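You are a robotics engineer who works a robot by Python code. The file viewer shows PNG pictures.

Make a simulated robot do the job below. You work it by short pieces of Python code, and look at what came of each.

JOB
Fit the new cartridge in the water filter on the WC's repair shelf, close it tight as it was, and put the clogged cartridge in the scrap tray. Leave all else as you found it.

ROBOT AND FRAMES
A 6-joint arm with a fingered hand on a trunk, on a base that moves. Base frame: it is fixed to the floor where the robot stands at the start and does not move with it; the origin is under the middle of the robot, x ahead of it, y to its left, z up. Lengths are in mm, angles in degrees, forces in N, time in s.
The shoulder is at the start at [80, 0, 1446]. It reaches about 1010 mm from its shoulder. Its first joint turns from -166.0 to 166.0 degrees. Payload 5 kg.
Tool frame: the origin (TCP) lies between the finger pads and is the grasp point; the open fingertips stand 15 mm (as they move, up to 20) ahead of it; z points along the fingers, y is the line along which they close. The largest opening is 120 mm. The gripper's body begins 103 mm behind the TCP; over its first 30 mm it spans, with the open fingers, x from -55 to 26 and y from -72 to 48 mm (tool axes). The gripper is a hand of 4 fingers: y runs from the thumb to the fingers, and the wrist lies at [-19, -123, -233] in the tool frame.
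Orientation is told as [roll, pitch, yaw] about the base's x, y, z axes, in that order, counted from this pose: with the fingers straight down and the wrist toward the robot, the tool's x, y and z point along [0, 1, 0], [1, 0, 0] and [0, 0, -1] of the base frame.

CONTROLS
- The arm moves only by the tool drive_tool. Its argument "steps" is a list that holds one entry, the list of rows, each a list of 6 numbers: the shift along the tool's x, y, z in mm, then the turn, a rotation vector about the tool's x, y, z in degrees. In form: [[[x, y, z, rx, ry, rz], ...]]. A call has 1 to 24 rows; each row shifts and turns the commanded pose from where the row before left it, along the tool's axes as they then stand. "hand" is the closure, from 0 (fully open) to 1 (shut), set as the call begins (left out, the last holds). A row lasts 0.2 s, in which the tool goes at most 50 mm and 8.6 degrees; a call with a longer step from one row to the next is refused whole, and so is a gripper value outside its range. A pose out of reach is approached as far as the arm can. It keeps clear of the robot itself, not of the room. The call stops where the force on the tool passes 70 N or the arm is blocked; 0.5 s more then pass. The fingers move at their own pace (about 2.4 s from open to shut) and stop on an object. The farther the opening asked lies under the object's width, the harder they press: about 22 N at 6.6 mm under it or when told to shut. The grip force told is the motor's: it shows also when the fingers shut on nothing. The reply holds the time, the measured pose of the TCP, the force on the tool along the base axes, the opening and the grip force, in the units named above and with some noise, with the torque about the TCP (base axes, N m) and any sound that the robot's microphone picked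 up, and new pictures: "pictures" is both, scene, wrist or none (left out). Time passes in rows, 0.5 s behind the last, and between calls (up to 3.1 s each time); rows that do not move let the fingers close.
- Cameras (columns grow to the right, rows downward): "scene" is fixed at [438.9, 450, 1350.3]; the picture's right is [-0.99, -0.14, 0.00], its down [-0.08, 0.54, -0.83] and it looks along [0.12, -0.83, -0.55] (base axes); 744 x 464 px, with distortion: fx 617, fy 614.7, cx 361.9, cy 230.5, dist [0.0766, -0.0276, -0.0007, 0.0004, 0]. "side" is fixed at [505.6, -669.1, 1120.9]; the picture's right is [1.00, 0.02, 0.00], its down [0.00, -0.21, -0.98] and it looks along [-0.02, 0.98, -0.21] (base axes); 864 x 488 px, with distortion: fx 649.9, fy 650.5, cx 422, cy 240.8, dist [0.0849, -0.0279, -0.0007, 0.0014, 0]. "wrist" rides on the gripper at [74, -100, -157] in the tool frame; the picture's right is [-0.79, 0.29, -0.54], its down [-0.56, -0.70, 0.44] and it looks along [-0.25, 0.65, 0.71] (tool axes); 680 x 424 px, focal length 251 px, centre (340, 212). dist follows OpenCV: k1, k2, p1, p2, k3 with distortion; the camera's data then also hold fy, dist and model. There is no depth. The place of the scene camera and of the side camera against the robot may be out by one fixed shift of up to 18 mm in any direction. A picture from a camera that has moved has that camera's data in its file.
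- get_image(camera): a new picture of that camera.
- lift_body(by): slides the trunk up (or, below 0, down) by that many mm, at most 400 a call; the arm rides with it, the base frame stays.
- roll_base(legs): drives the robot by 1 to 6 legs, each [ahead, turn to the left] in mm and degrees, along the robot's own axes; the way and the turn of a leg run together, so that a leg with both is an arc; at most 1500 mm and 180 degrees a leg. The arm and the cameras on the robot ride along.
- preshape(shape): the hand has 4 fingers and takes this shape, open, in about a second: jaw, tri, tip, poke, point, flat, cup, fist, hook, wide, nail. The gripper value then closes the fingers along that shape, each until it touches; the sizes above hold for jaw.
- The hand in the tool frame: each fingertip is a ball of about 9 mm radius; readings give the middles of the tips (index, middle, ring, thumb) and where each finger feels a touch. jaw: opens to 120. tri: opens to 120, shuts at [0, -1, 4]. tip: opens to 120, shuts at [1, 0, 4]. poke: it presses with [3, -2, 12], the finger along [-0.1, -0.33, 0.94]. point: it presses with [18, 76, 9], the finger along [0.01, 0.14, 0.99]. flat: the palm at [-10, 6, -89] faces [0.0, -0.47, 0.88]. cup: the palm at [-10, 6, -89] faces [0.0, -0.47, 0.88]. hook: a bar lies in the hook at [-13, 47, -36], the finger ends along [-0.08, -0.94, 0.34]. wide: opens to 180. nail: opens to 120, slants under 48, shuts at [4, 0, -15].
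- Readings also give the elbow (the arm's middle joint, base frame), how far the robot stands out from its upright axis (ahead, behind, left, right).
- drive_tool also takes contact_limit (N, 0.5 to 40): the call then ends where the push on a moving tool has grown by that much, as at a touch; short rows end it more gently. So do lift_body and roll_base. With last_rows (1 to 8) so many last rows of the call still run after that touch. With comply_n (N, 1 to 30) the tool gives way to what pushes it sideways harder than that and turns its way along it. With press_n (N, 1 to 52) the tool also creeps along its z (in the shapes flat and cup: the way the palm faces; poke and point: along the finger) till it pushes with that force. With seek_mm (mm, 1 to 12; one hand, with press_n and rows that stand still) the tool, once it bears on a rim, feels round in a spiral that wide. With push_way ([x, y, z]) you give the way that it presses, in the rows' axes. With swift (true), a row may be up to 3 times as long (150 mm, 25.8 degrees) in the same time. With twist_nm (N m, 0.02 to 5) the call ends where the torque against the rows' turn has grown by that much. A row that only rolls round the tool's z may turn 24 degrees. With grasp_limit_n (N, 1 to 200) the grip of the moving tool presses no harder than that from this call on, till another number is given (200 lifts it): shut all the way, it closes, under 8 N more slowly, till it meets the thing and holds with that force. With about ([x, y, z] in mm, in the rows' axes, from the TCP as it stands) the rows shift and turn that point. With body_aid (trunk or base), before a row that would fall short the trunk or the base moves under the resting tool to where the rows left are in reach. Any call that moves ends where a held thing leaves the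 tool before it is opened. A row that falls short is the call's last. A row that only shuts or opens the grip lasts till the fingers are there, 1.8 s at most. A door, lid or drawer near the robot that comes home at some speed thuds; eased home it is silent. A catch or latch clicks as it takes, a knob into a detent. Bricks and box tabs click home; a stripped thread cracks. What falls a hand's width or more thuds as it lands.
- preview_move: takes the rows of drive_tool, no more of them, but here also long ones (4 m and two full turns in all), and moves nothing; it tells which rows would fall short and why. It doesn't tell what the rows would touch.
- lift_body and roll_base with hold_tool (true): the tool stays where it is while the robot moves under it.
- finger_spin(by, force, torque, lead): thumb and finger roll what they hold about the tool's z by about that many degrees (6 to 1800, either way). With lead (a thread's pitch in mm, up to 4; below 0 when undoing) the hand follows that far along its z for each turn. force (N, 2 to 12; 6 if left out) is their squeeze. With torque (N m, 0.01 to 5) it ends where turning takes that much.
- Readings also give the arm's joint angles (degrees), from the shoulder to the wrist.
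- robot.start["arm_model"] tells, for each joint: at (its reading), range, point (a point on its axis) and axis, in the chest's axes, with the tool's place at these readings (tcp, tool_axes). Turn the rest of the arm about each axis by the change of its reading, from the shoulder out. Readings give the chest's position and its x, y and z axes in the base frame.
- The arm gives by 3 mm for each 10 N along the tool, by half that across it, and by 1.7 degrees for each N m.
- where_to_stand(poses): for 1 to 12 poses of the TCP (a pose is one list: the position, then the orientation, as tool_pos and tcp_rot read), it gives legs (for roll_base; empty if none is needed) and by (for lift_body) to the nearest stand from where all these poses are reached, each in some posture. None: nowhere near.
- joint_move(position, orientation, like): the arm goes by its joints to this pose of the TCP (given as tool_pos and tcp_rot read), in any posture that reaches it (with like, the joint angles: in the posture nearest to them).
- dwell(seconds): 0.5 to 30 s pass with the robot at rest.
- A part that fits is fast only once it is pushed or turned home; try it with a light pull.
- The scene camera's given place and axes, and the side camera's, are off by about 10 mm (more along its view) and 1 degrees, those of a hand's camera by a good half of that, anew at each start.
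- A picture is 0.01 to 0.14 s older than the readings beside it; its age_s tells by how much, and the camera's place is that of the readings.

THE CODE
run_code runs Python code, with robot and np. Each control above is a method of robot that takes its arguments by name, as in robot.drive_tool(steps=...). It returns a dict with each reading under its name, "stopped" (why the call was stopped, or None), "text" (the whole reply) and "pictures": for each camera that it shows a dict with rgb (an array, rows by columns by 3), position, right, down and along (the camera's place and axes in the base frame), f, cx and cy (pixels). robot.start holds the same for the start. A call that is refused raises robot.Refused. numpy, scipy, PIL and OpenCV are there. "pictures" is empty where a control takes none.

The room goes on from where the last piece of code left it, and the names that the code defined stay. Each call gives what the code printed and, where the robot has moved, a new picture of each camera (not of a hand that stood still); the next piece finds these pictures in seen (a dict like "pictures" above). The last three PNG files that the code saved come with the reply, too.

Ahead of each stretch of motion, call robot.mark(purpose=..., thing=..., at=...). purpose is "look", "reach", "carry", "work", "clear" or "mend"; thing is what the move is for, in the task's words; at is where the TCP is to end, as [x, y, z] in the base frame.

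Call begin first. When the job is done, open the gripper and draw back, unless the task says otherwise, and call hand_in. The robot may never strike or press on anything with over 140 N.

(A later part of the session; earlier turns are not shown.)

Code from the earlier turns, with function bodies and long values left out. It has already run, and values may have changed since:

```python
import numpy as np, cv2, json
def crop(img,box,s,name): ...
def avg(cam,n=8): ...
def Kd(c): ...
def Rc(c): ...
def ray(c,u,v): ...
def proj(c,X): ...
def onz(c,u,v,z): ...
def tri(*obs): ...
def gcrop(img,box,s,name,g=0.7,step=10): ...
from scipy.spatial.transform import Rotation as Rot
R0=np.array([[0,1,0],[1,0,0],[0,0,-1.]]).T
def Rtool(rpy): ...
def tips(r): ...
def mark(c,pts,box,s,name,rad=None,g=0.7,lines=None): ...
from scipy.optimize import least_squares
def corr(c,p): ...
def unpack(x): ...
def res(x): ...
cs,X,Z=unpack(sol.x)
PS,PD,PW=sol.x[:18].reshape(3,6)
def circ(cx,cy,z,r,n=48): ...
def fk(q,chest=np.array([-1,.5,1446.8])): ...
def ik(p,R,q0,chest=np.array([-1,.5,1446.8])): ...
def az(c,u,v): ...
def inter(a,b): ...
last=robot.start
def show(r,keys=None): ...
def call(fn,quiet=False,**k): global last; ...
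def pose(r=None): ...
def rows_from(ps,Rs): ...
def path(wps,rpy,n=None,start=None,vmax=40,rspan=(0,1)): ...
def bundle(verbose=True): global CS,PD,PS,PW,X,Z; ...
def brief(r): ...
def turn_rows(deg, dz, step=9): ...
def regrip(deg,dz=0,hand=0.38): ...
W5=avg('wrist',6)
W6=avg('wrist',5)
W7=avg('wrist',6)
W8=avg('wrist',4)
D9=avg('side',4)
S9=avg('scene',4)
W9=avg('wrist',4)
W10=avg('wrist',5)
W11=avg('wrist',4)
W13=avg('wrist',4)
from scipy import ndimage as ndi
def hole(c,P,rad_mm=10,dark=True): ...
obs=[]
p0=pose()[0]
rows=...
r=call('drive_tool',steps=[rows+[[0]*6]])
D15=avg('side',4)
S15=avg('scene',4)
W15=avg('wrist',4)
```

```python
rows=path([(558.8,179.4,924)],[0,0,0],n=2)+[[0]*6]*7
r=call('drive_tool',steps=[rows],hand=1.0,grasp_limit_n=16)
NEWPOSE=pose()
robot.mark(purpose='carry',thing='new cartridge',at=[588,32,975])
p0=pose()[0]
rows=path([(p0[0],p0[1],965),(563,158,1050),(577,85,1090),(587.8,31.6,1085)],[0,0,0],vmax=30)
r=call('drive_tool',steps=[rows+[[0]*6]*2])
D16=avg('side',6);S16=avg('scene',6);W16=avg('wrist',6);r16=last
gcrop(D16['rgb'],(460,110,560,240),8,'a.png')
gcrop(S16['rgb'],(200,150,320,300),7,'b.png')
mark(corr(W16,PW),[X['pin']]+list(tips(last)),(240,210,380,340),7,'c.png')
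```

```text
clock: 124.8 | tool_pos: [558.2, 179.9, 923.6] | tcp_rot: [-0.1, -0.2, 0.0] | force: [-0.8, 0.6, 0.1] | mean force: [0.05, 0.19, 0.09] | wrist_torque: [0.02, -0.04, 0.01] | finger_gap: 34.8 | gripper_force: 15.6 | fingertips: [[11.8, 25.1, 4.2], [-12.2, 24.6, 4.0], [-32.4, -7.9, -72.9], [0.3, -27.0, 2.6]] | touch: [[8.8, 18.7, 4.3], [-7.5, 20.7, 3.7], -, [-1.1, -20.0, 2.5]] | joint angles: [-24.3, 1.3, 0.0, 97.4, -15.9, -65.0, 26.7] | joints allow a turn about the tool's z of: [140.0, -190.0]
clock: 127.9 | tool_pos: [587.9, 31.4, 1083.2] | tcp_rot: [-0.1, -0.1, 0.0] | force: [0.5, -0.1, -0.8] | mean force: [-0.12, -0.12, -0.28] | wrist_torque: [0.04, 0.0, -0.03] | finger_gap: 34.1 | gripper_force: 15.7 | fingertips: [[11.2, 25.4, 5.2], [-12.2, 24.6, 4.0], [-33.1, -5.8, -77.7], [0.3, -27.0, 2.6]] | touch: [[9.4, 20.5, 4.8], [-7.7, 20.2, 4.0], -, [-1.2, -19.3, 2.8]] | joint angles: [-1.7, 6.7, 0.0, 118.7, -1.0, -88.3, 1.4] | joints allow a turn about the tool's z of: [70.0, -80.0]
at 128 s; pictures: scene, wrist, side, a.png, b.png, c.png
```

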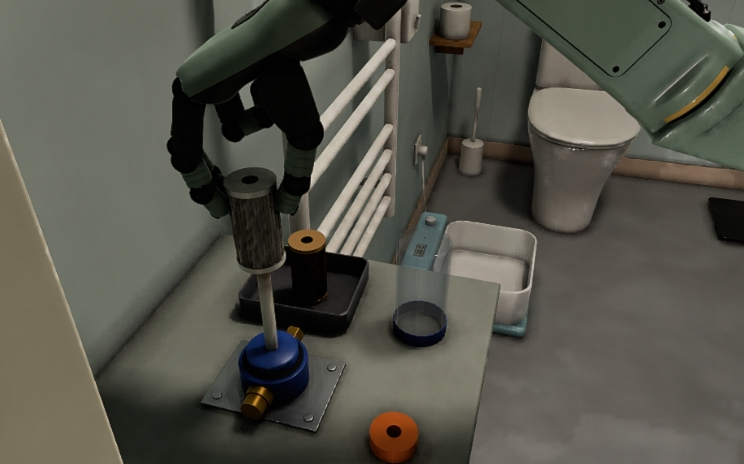

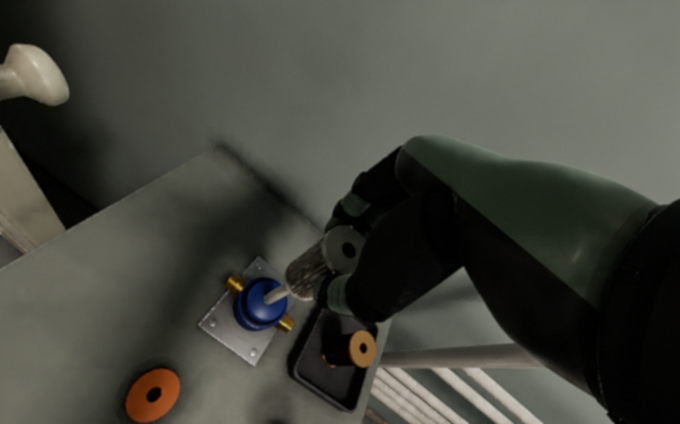

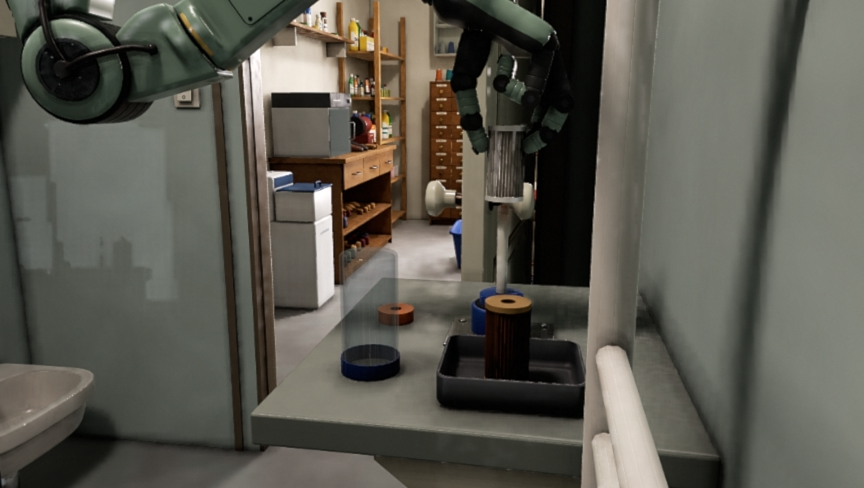

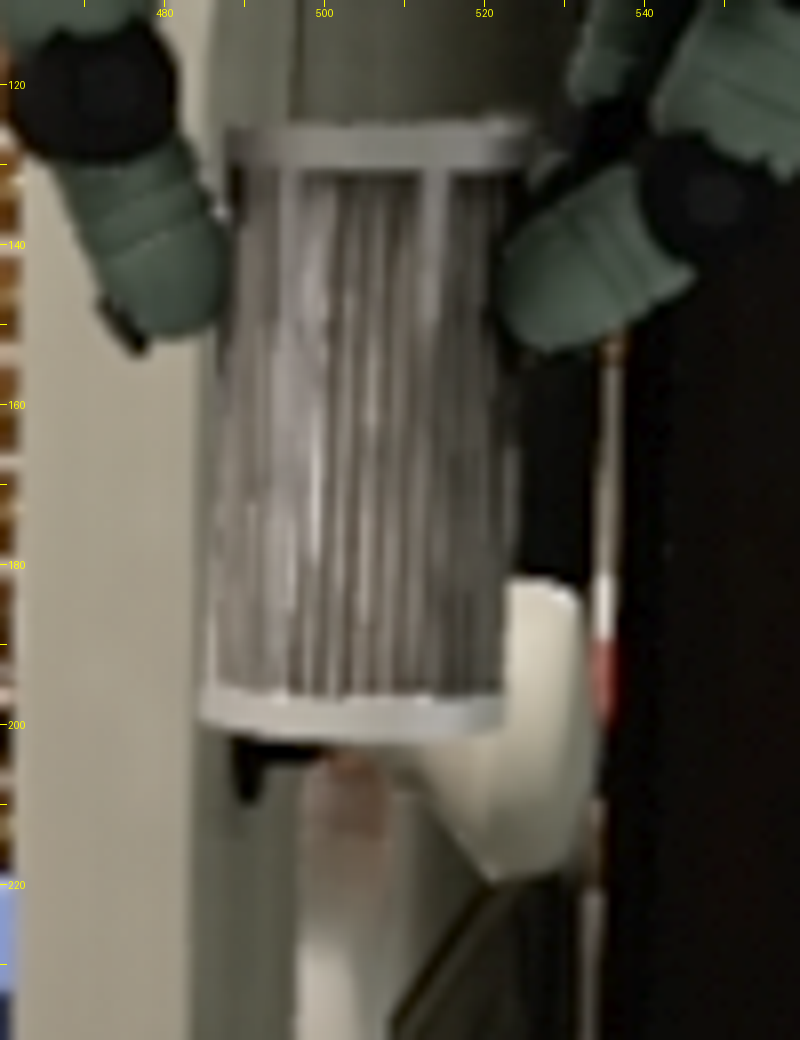

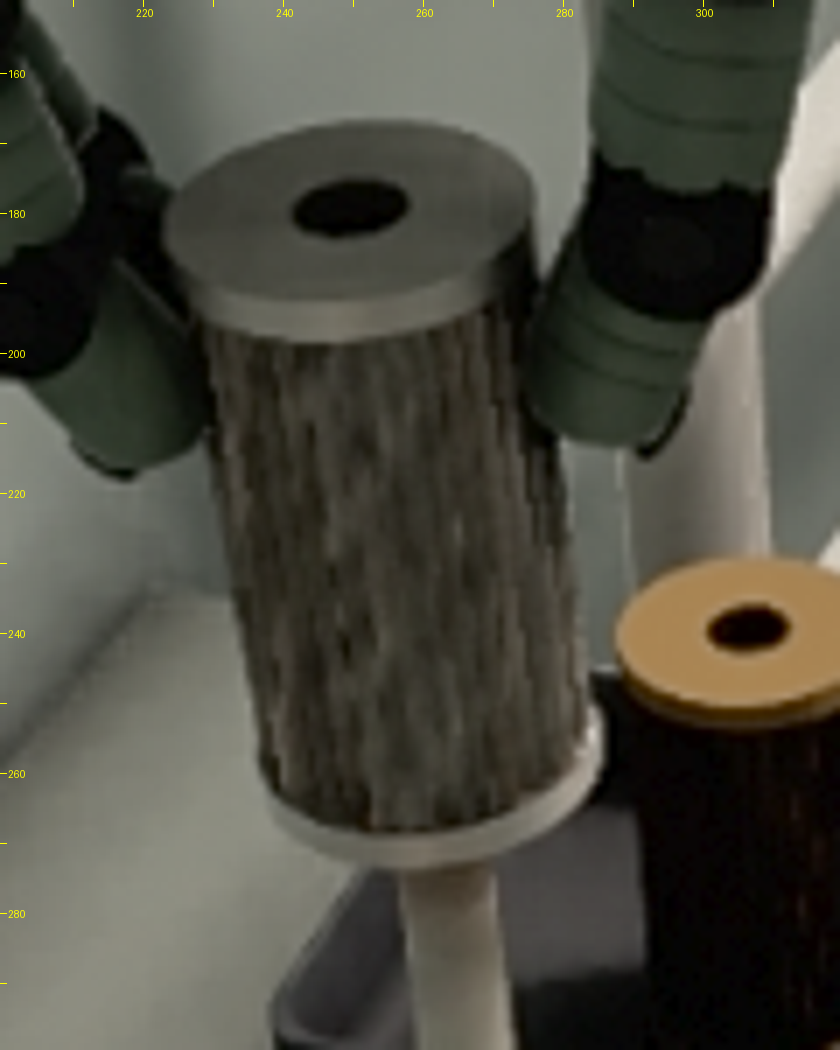

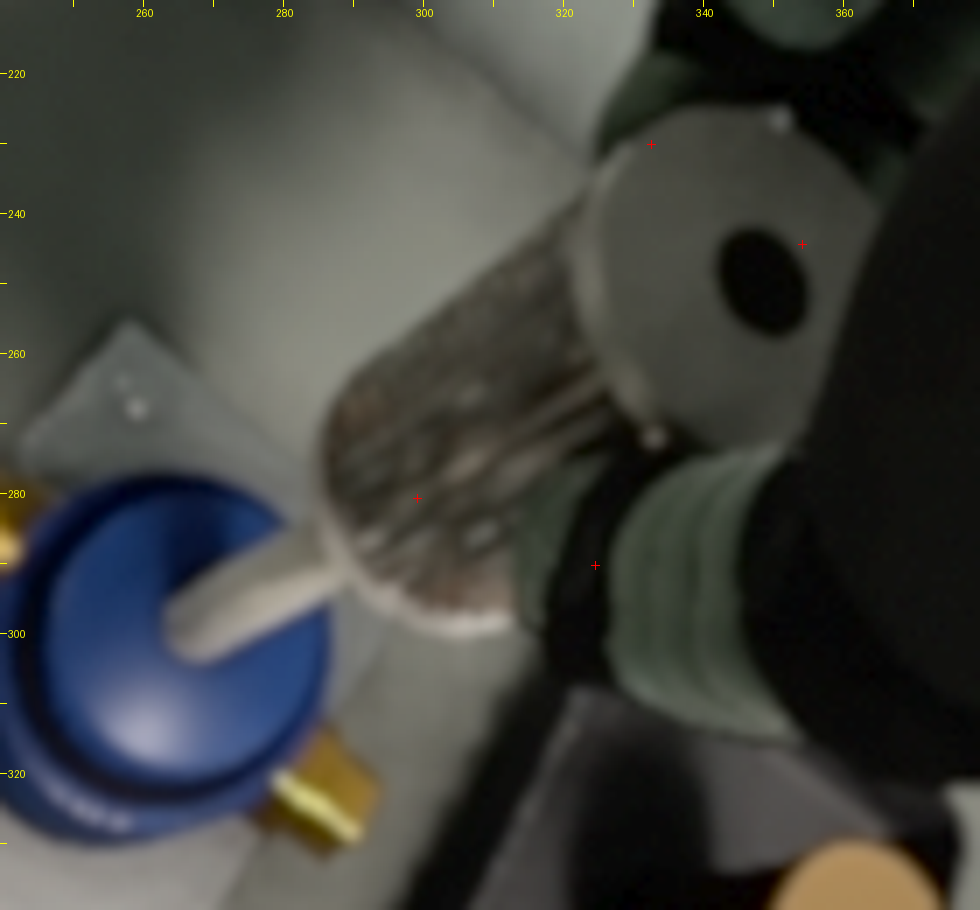

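```python
Sx,Dx,Wx=corr(S16,PS),corr(D16,PD),corr(W16,PW)
print('top',tri((Sx,249.6,179.2),(Dx,506.8,126),(Wx,348.5,249.8)),tri((Sx,249.6,179.2),(Dx,506.8,126)))
print('rod',tri((Sx,262.3,265.2),(Dx,502.8,204.6)))
def fitcirc(obs,x0,r=None,z=None):
    # obs: list of (cam,u,v) on a horizontal circle
    def f(x):
        rr=r or x[3]; zz=z or x[2]
        C=circ(x[0],x[1],zz,rr,360); out=[]
        for c,u,v in obs:
            p=proj(c,C); d=np.hypot(*(p-(u,v)).T); i=d.argmin(); a=p[(i+1)%360]-p[(i-1)%360]; nn=np.array([a[1],-a[0]])/np.linalg.norm(a)
            out.append((np.array([u,v])-p[i])@nn)
        return out
    s=least_squares(f,x0,diff_step=1e-4); return s.x.round(1),np.round(s.fun,1)
ob=[(Sx,238,263),(Sx,245,270.3),(Sx,258,273.2),(Sx,272,270.5),(Sx,282,263.5),(Sx,285.7,257),(Dx,484.8,199.3),(Dx,522.6,199.8),(Dx,504,202.2)]
print(fitcirc(ob,[588,31.6,1017,20.5]))
ob2=ob+[(Wx,284.3,278),(Wx,286.5,288.5),(Wx,294,297),(Wx,305,300.6)]
print(fitcirc(ob2,[588,31.6,1017,20.5]))
L=[circ(588.2,31.8,1017,20.5),circ(588.2,31.8,1097,20.5)]
mark(Sx,[X['pin']],(200,150,320,300),7,'b.png',lines=L)
mark(Dx,[X['pin']],(460,110,560,240),8,'a.png',lines=L)
mark(Wx,[X['pin']],(240,210,380,340),7,'c.png',lines=L)
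```

```text
top (array([ 590.8,   31.3, 1096.8]), [np.float64(0.1), np.float64(0.7), np.float64(0.6)]) (array([ 590.5,   31.1, 1096.5]), [np.float64(0.4), np.float64(0.4)])
rod (array([ 587.9,   32.1, 1011.6]), [np.float64(0.1), np.float64(0.1)])
(array([ 588.5,   30.2, 1017.6,   20.5]), array([ 0.1, -0.1, -0.3,  0. ,  0.5, -0.4,  0. ,  0. ,  0. ]))
(array([ 588.8,   30.1, 1017.5,   20.3]), array([ 0.1, -0.2, -0.5, -0.2,  0.2, -0.8, -0.4,  0.1,  0.1,  0.3,  0.3,  0.7,  0.3]))
at 128 s; pictures: b.png, a.png, c.png
```

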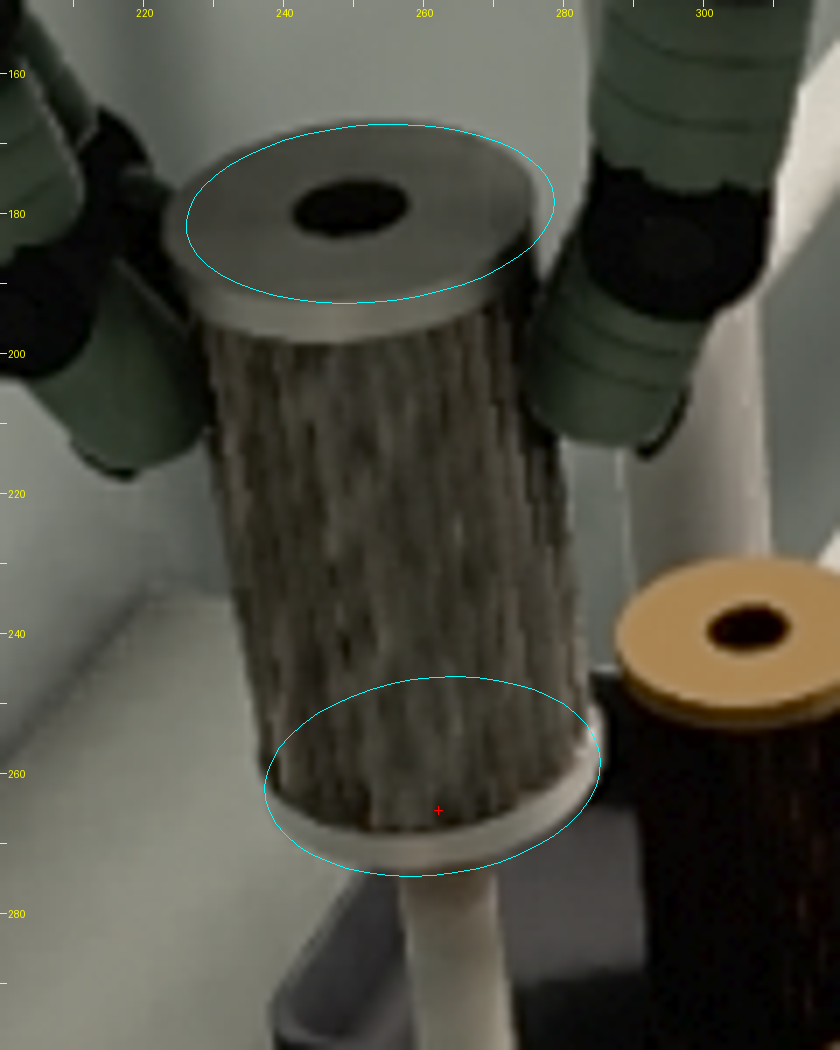

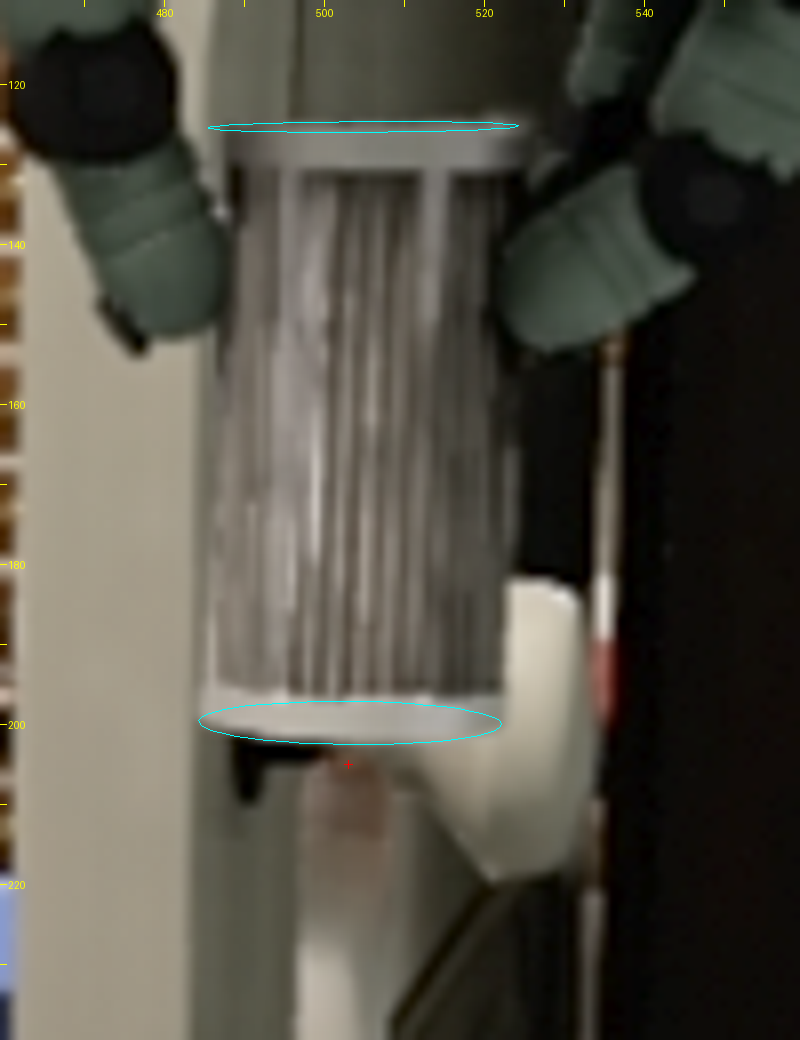

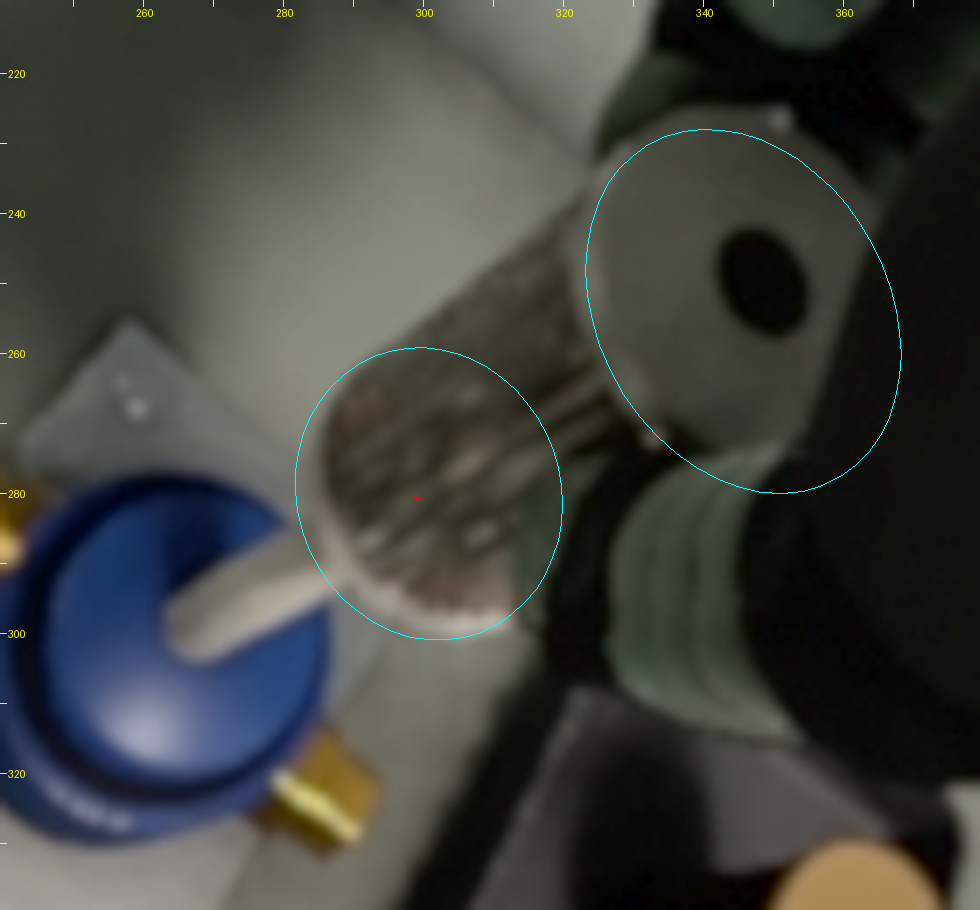

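```python
p0,Ra=pose()
Rn=Rot.from_rotvec(np.radians([0.72,-1.45,0])).as_matrix()@Ra
rpyN=Rot.from_matrix(Rn@R0.T).as_euler('xyz',degrees=True); print(rpyN)
tgt=np.array([585.7,32.4])
ps=[p0,np.r_[(p0[:2]+tgt)/2,1082.5],np.r_[tgt,1081.5]]+[np.r_[tgt,z] for z in (1080,1078,1076,1074,1072,1069,1065,1060)]
Rm=Rot.from_rotvec(np.radians([0.36,-.725,0])).as_matrix()@Ra
rows=rows_from(ps,[Ra,Rm]+[Rn]*(len(ps)-2))
r=call('drive_tool',steps=[rows],contact_limit=4)
gcrop(avg('side',3)['rgb'],(460,120,560,250),7,'a.png')
```

```text
[ 0.62018666 -1.54995393 -0.01037026]
clock: 130.3 | tool_pos: [587.0, 33.7, 1062.0] | tcp_rot: [0.9, -1.2, 0.0] | force: [-0.1, -0.7, -0.2] | wrist_torque: [0.02, -0.02, -0.01] | finger_gap: 34.2 | gripper_force: 16.2 | fingertips: [[11.2, 25.4, 5.2], [-12.2, 24.6, 4.0], [-33.1, -5.8, -77.7], [0.3, -27.0, 2.6]] | touch: [[8.5, 19.6, 5.4], [-8.2, 20.4, 3.7], -, [-1.4, -19.7, 3.4]] | joint angles: [-1.4, 4.2, 0.0, 117.2, -0.1, -83.2, 1.7] | joints allow a turn about the tool's z of: [80.0, -90.0]
at 130 s; pictures: scene, wrist, side, a.png
```

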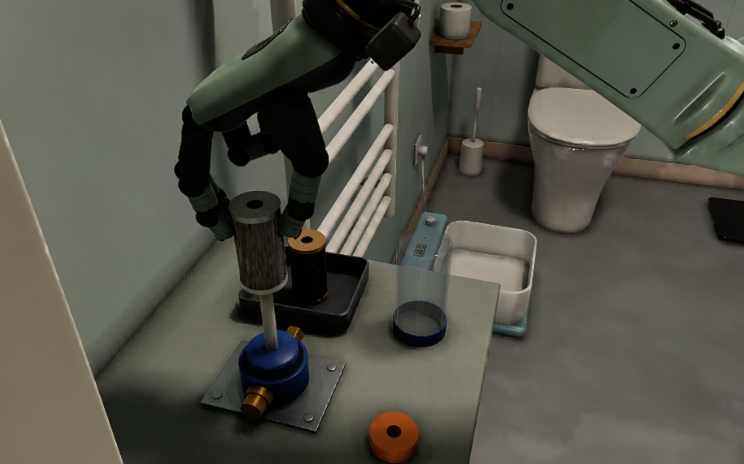

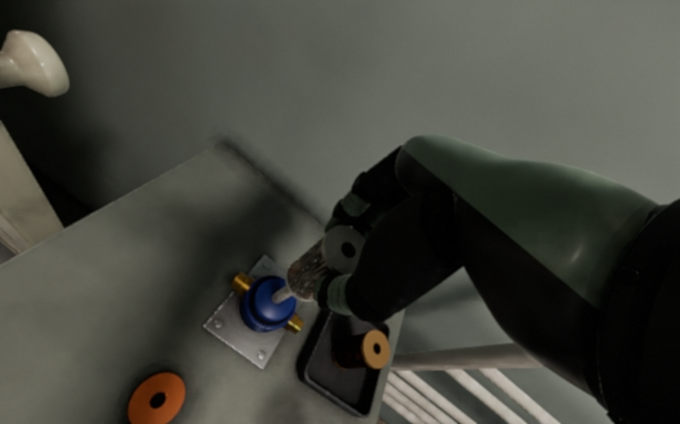

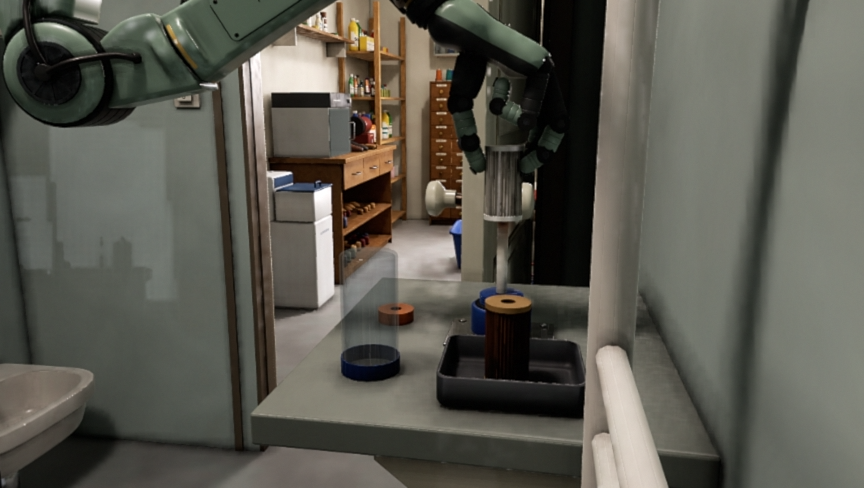

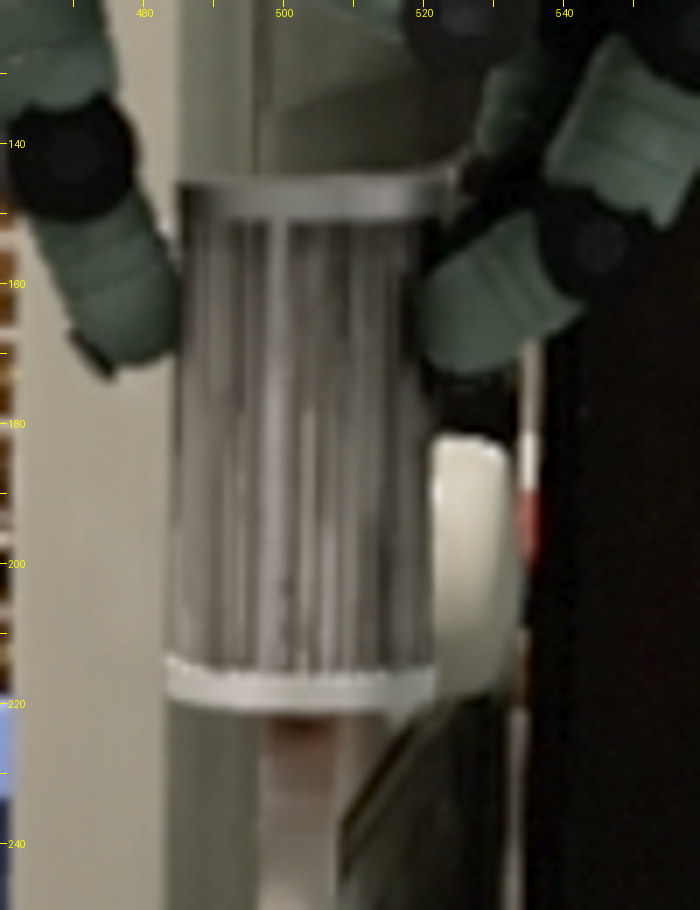

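```python
p0,Ra=pose()
zs=list(np.arange(1062,984,-8.))+[985,982,980,978,976,974,972,970]
ps=[np.r_[p0[:2]+np.array([-0.5,-0.8])*min(1,(1062-z)/60),z-1062+p0[2]] for z in zs]
rows=rows_from(ps,[Rn]*len(ps))
r=call('drive_tool',steps=[rows],contact_limit=6)
D17=avg('side',5);S17=avg('scene',5)
gcrop(np.hstack([D9['rgb'][195:310,465:545],D17['rgb'][195:310,465:545]]),(0,0,160,115),7,'a.png')
gcrop(np.hstack([S9['rgb'][250:400,220:320],S17['rgb'][250:400,220:320]]),(0,0,200,150),6,'b.png')
```

```text
clock: 135.2 | tool_pos: [585.0, 33.1, 976.2] | tcp_rot: [1.0, -1.2, 0.0] | force: [2.1, -0.8, 0.3] | wrist_torque: [0.01, -0.03, 0.02] | finger_gap: 34.1 | gripper_force: 16.2 | fingertips: [[11.1, 25.4, 4.0], [-12.2, 24.6, 4.0], [-33.1, -5.8, -77.7], [0.3, -27.0, 2.6]] | touch: [[8.5, 19.5, 4.2], [-7.6, 19.8, 4.4], -, [-1.0, -18.9, 2.5]] | joint angles: [-1.4, 0.5, 0.0, 106.6, -0.1, -68.8, 1.7] | joints allow a turn about the tool's z of: [100.0, -120.0] | stopped in row 17: the force on the tool changed by as much as was asked; the commanded pose now lies on the row's line, as far along as the tool got
at 135 s; pictures: scene, wrist, side, a.png, b.png
```

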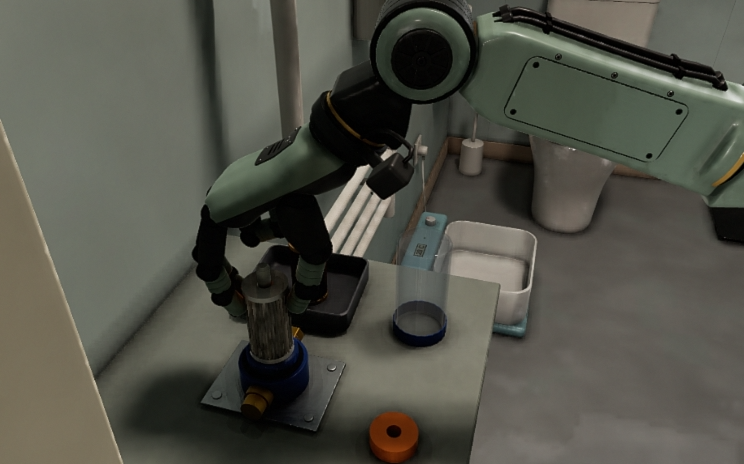

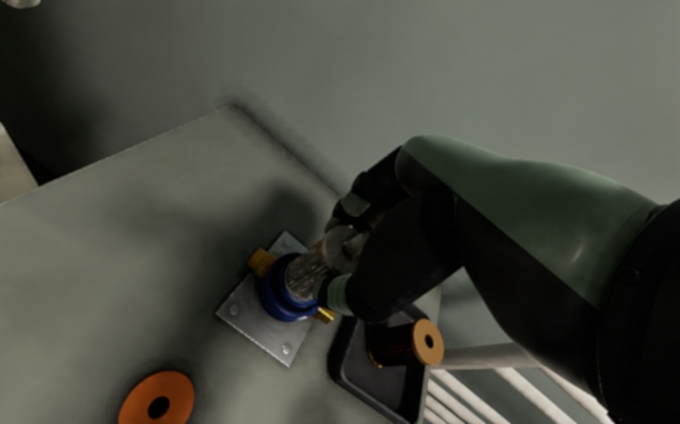

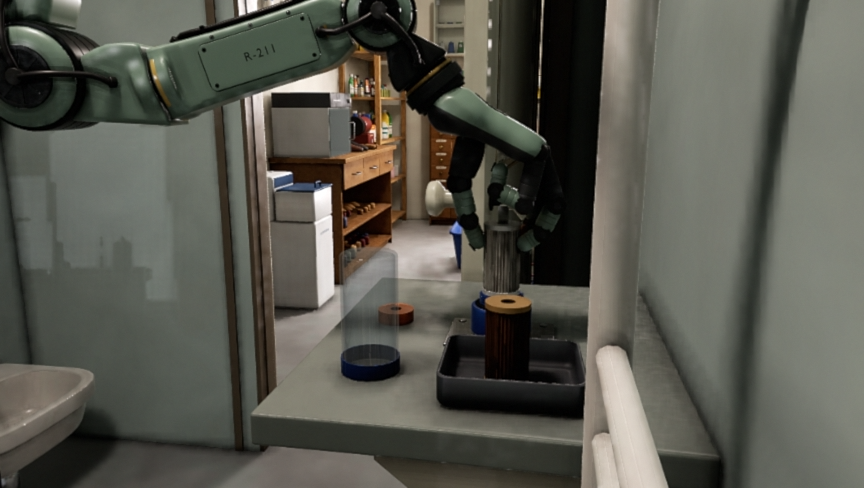

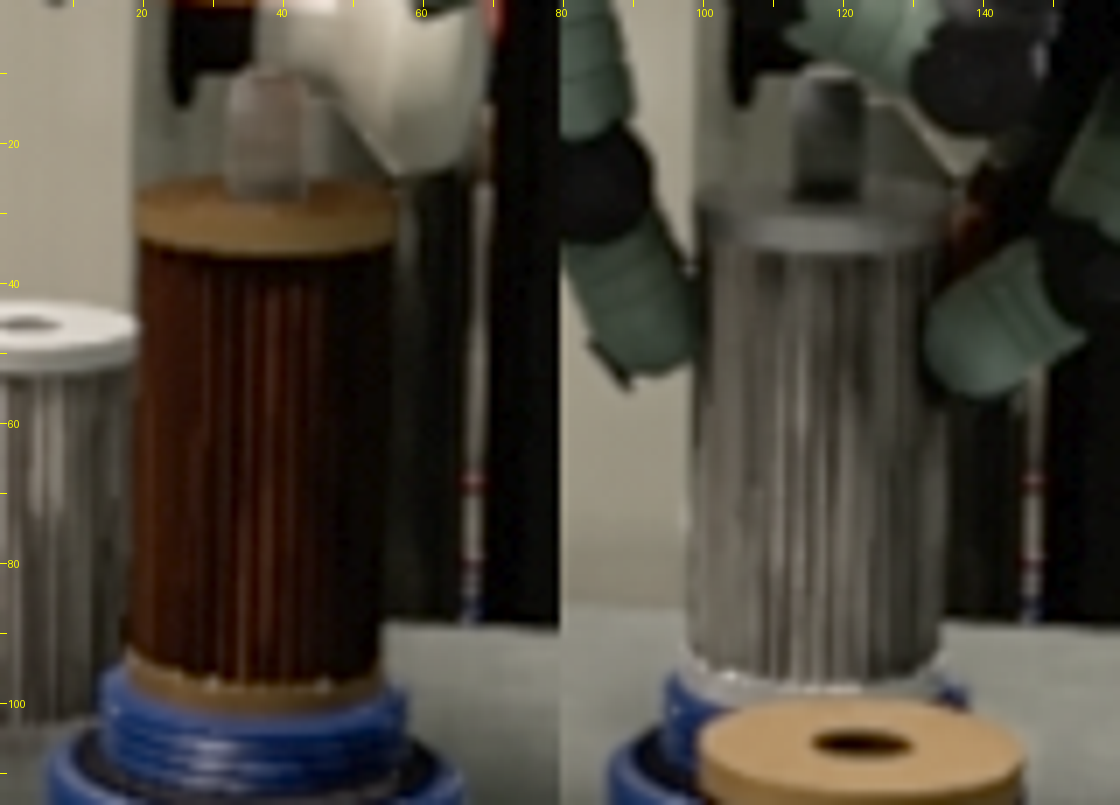

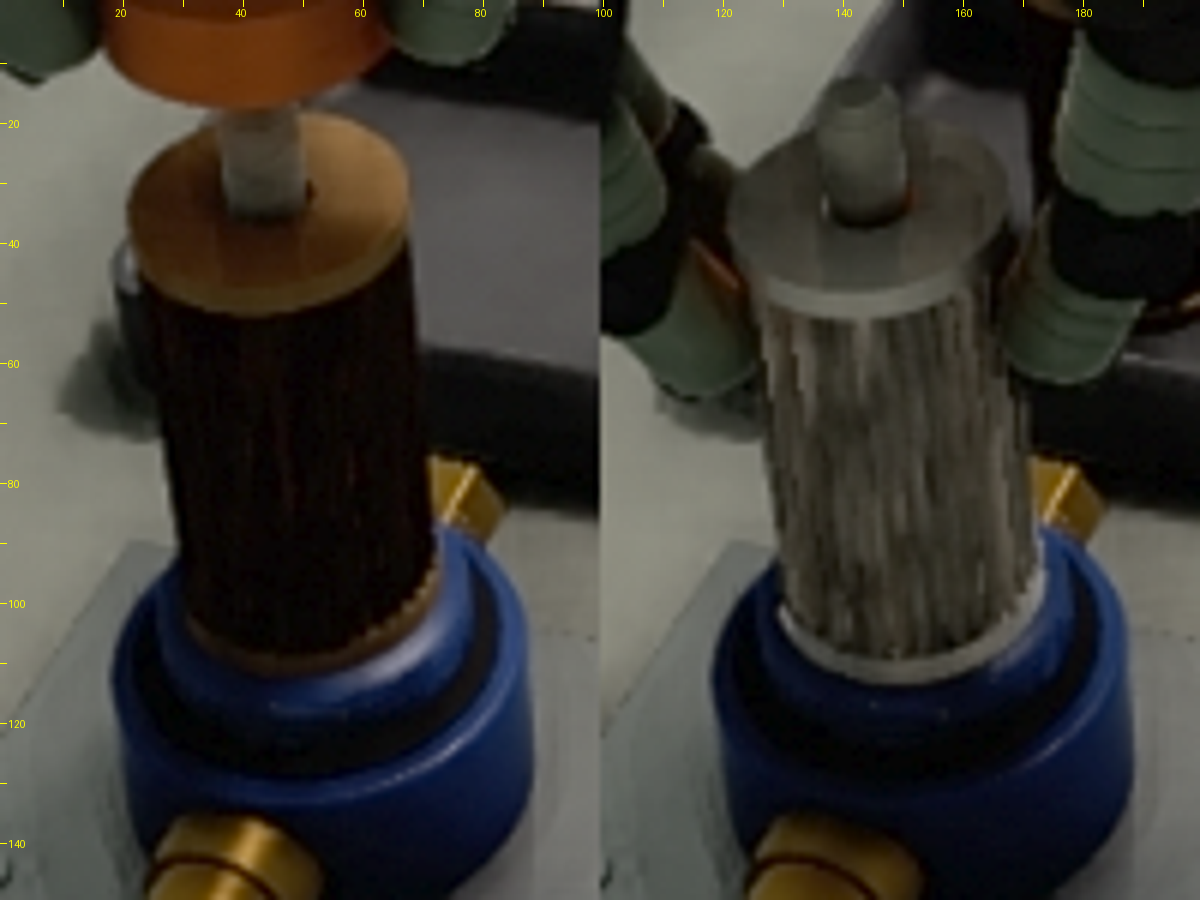

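```python
for c in (corr(S16,PS),W16,W11):
    uv,pr,n=hole(c,np.array([464,84.5,876.5])); cc=corr(c,PW) if 'dist' not in c else c
    print(np.round(uv,1),onz(cc,uv[0],uv[1],876.5).round(1))
robot.mark(purpose='clear',thing='new cartridge',at=[586,33,1034])
r=call('drive_tool',quiet=True,steps=[[[0]*6]],hand=0.47); brief(r)
robot.mark(purpose='reach',thing='orange ring',at=[465,85,877])
p0=pose()[0]
rows=path([(p0[0],p0[1],1028),(535,57,1036),(478,80,975),(465,84.5,920),(465,84.5,879.5)],[0,0,0],vmax=34)
r=call('drive_tool',steps=[rows+[[0]*6]])
D18=avg('side',4);S18=avg('scene',4);W18=avg('wrist',4)
gcrop(D18['rgb'],(330,250,460,350),7,'a.png')
gcrop(S18['rgb'],(310,360,470,464),6,'b.png')
uv,pr,n=hole(W18,np.array([464,84.5,876.5])); print(onz(corr(W18,PW),uv[0],uv[1],876.5))
```

```text
[393.3 431.2] [464.5  84.8 876.5]
[153.2 394. ] [466.1  84.7 876.5]
[154.1 402.3] [466.1  84.2 876.5]
136.9 [586.3, 33.0, 975.2] [1.0, -1.2, 0.0] F [0.9, -0.1, -0.7] T [0.01, 0.01, 0.0] gap 63.0 0.1 [12.7, 40.6, 4.9] [-10.8, 41.1, 5.0] [-0.5, -42.2, 2.6] None []
clock: 140.0 | tool_pos: [465.3, 82.2, 879.3] | tcp_rot: [0.0, -0.2, 0.0] | force: [-0.2, 0.4, -0.2] | wrist_torque: [-0.01, 0.03, -0.01] | finger_gap: 63.3 | gripper_force: 0.1 | fingertips: [[12.7, 40.6, 4.9], [-10.8, 41.1, 5.0], [-32.6, -8.0, -64.8], [-0.5, -42.2, 2.6]] | joint angles: [-13.8, -15.4, 0.0, 105.9, -10.2, -54.6, 17.1] | joints allow a turn about the tool's z of: [110.0, -140.0]
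[463.3417968   85.06291015 876.5       ]
at 140 s; pictures: scene, wrist, side, a.png, b.png
```

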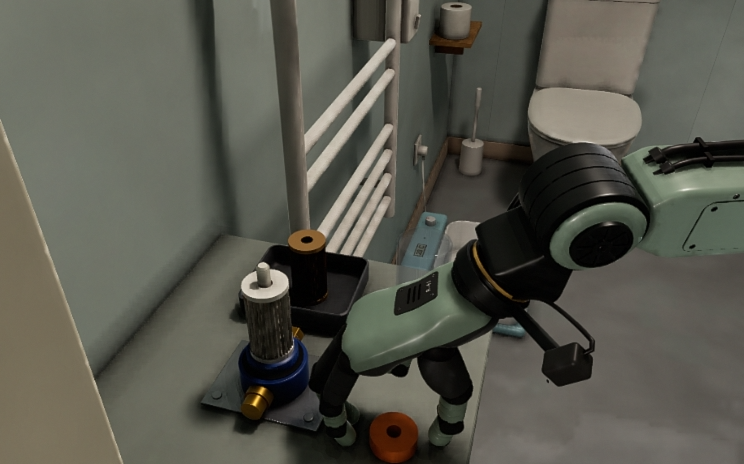

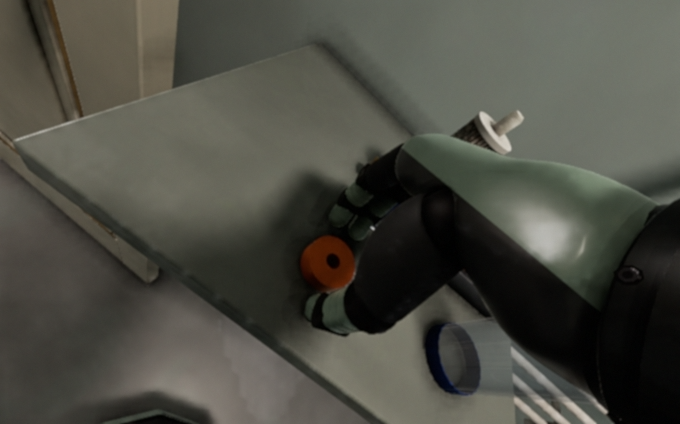

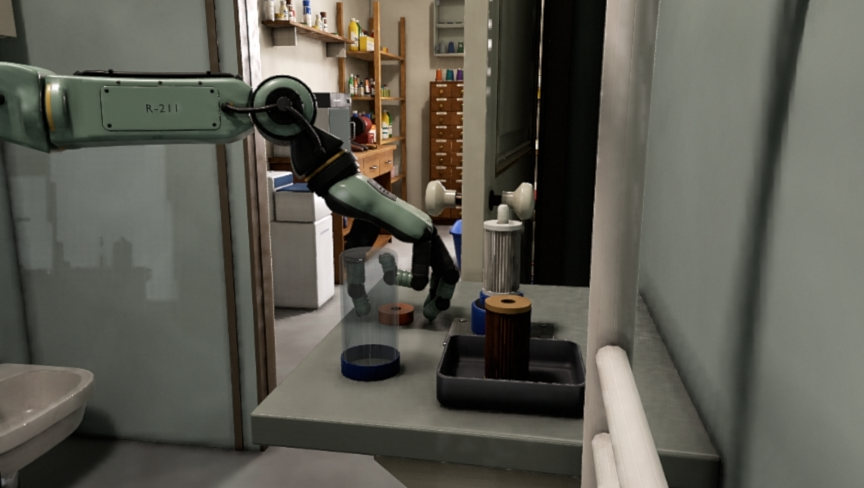

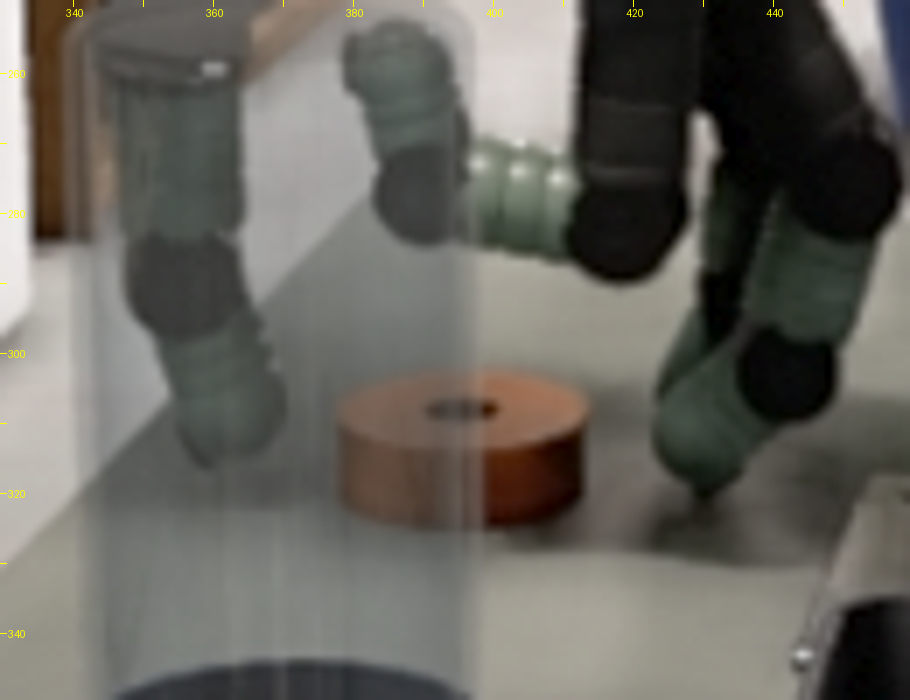

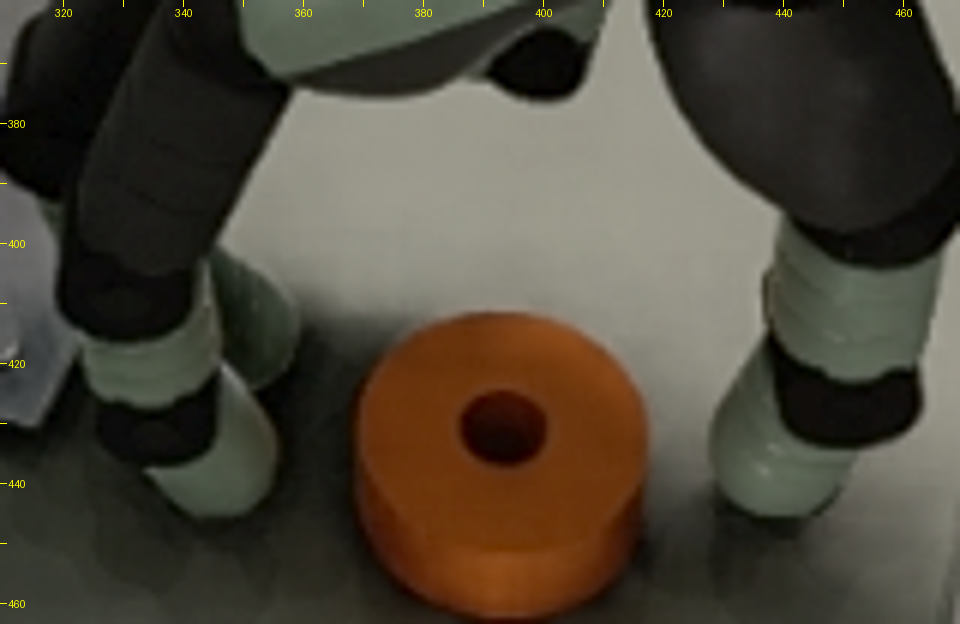

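```python
p0,Ra=pose()
rows=rows_from([p0,np.array([464.8,84.3,877.8]),np.array([464.6,84.7,876.3]),np.array([464.6,84.7,875.3])],[Ra]*4)
r=call('drive_tool',steps=[rows],contact_limit=2)
r=call('drive_tool',steps=[[[0]*6]],hand=1.0,grasp_limit_n=12)
D18=avg('side',4);S18=avg('scene',4)
gcrop(D18['rgb'],(330,250,460,350),7,'a.png')
gcrop(S18['rgb'],(310,360,470,464),6,'b.png')
```

```text
clock: 141.0 | tool_pos: [463.4, 84.0, 874.5] | tcp_rot: [0.0, -0.3, -0.1] | force: [-0.2, 0.0, 0.1] | wrist_torque: [-0.02, -0.06, 0.04] | finger_gap: 63.3 | gripper_force: 0.1 | fingertips: [[12.7, 40.6, 4.9], [-10.8, 41.1, 5.0], [-32.6, -8.0, -64.8], [-0.5, -42.2, 2.6]] | touch: [-, [-16.9, 40.2, 14.3], -, -] | joint angles: [-14.3, -15.5, 0.0, 105.3, -10.7, -53.8, 18.0] | joints allow a turn about the tool's z of: [110.0, -150.0]
clock: 141.9 | tool_pos: [463.2, 84.1, 874.4] | tcp_rot: [0.0, -0.2, 0.0] | force: [0.2, -0.4, -0.6] | mean force: [0.31, -0.06, 0.45] | wrist_torque: [-0.02, -0.01, -0.01] | finger_gap: 45.6 | gripper_force: 0.0 | fingertips: [[12.1, 30.7, 5.3], [-11.2, 30.6, 4.9], [-32.6, -8.0, -64.8], [-0.2, -32.6, 3.0]] | touch: [-, [-17.7, 28.0, 16.0], -, -] | joint angles: [-14.3, -15.6, 0.0, 105.3, -10.7, -53.8, 18.0] | joints allow a turn about the tool's z of: [110.0, -150.0]
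at 142 s; pictures: scene, wrist, side, a.png, b.png
```

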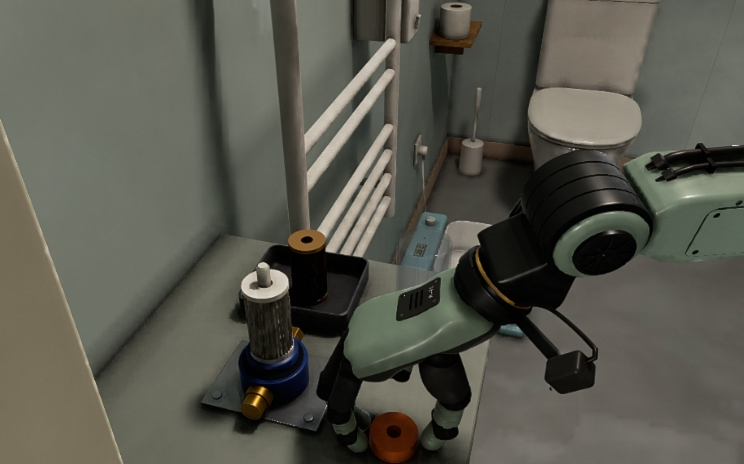

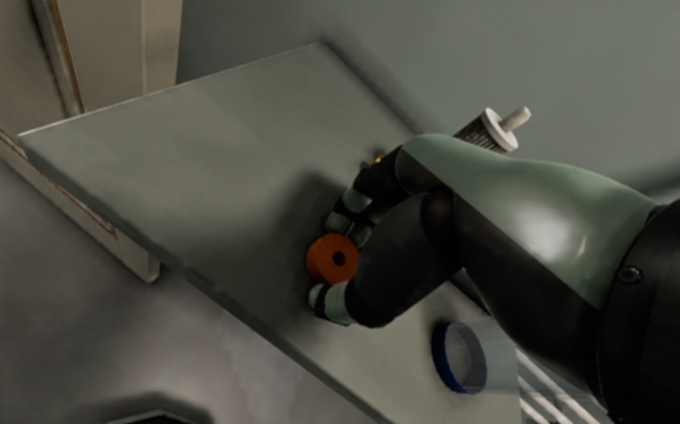

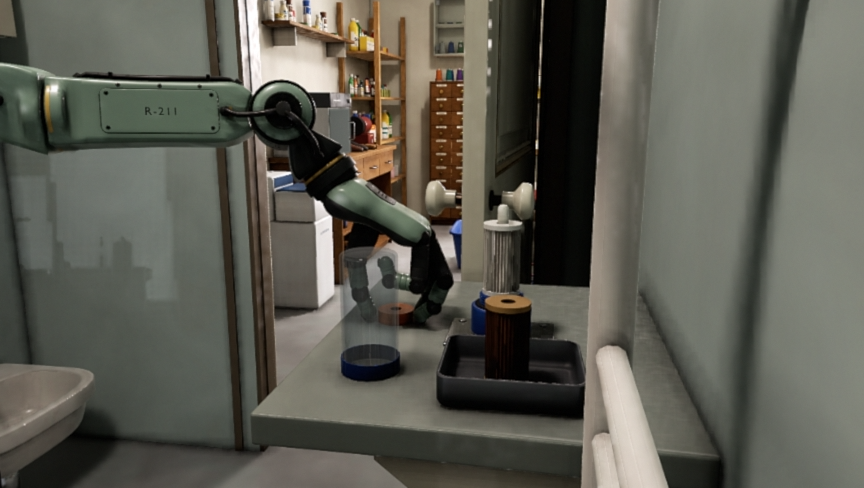

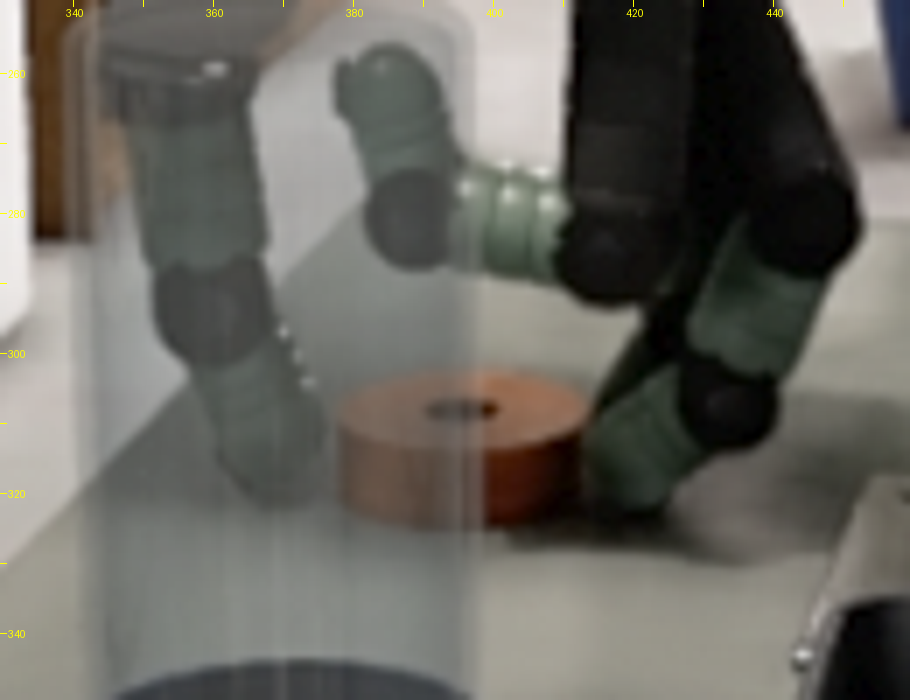

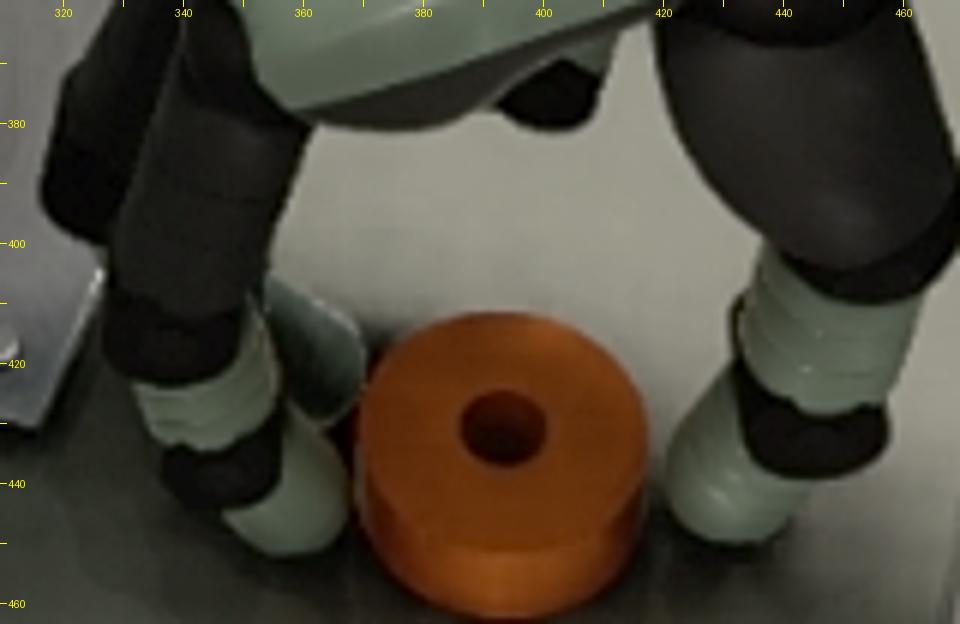

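```python
r=call('drive_tool',steps=[[[0]*6]*4],hand=1.0)
D18=avg('side',4);S18=avg('scene',4)
gcrop(D18['rgb'],(330,250,460,350),7,'a.png')
gcrop(S18['rgb'],(310,360,470,464),6,'b.png')
```

```text
clock: 143.2 | tool_pos: [463.2, 84.1, 874.7] | tcp_rot: [0.1, -0.2, 0.0] | force: [-0.6, -0.4, 0.9] | mean force: [0.03, -0.07, 0.99] | wrist_torque: [-0.01, 0.07, 0.0] | finger_gap: 34.7 | gripper_force: 11.9 | fingertips: [[10.8, 25.3, 4.9], [-10.5, 25.5, 4.6], [-33.5, -7.2, -73.6], [0.3, -29.8, 2.5]] | touch: [[7.6, 19.1, 6.2], [-8.2, 19.9, 4.2], -, [0.6, -24.7, 4.6]] | joint angles: [-14.3, -15.5, 0.0, 105.3, -10.6, -54.0, 17.9] | joints allow a turn about the tool's z of: [110.0, -150.0]
at 143 s; pictures: scene, wrist, side, a.png, b.png
```

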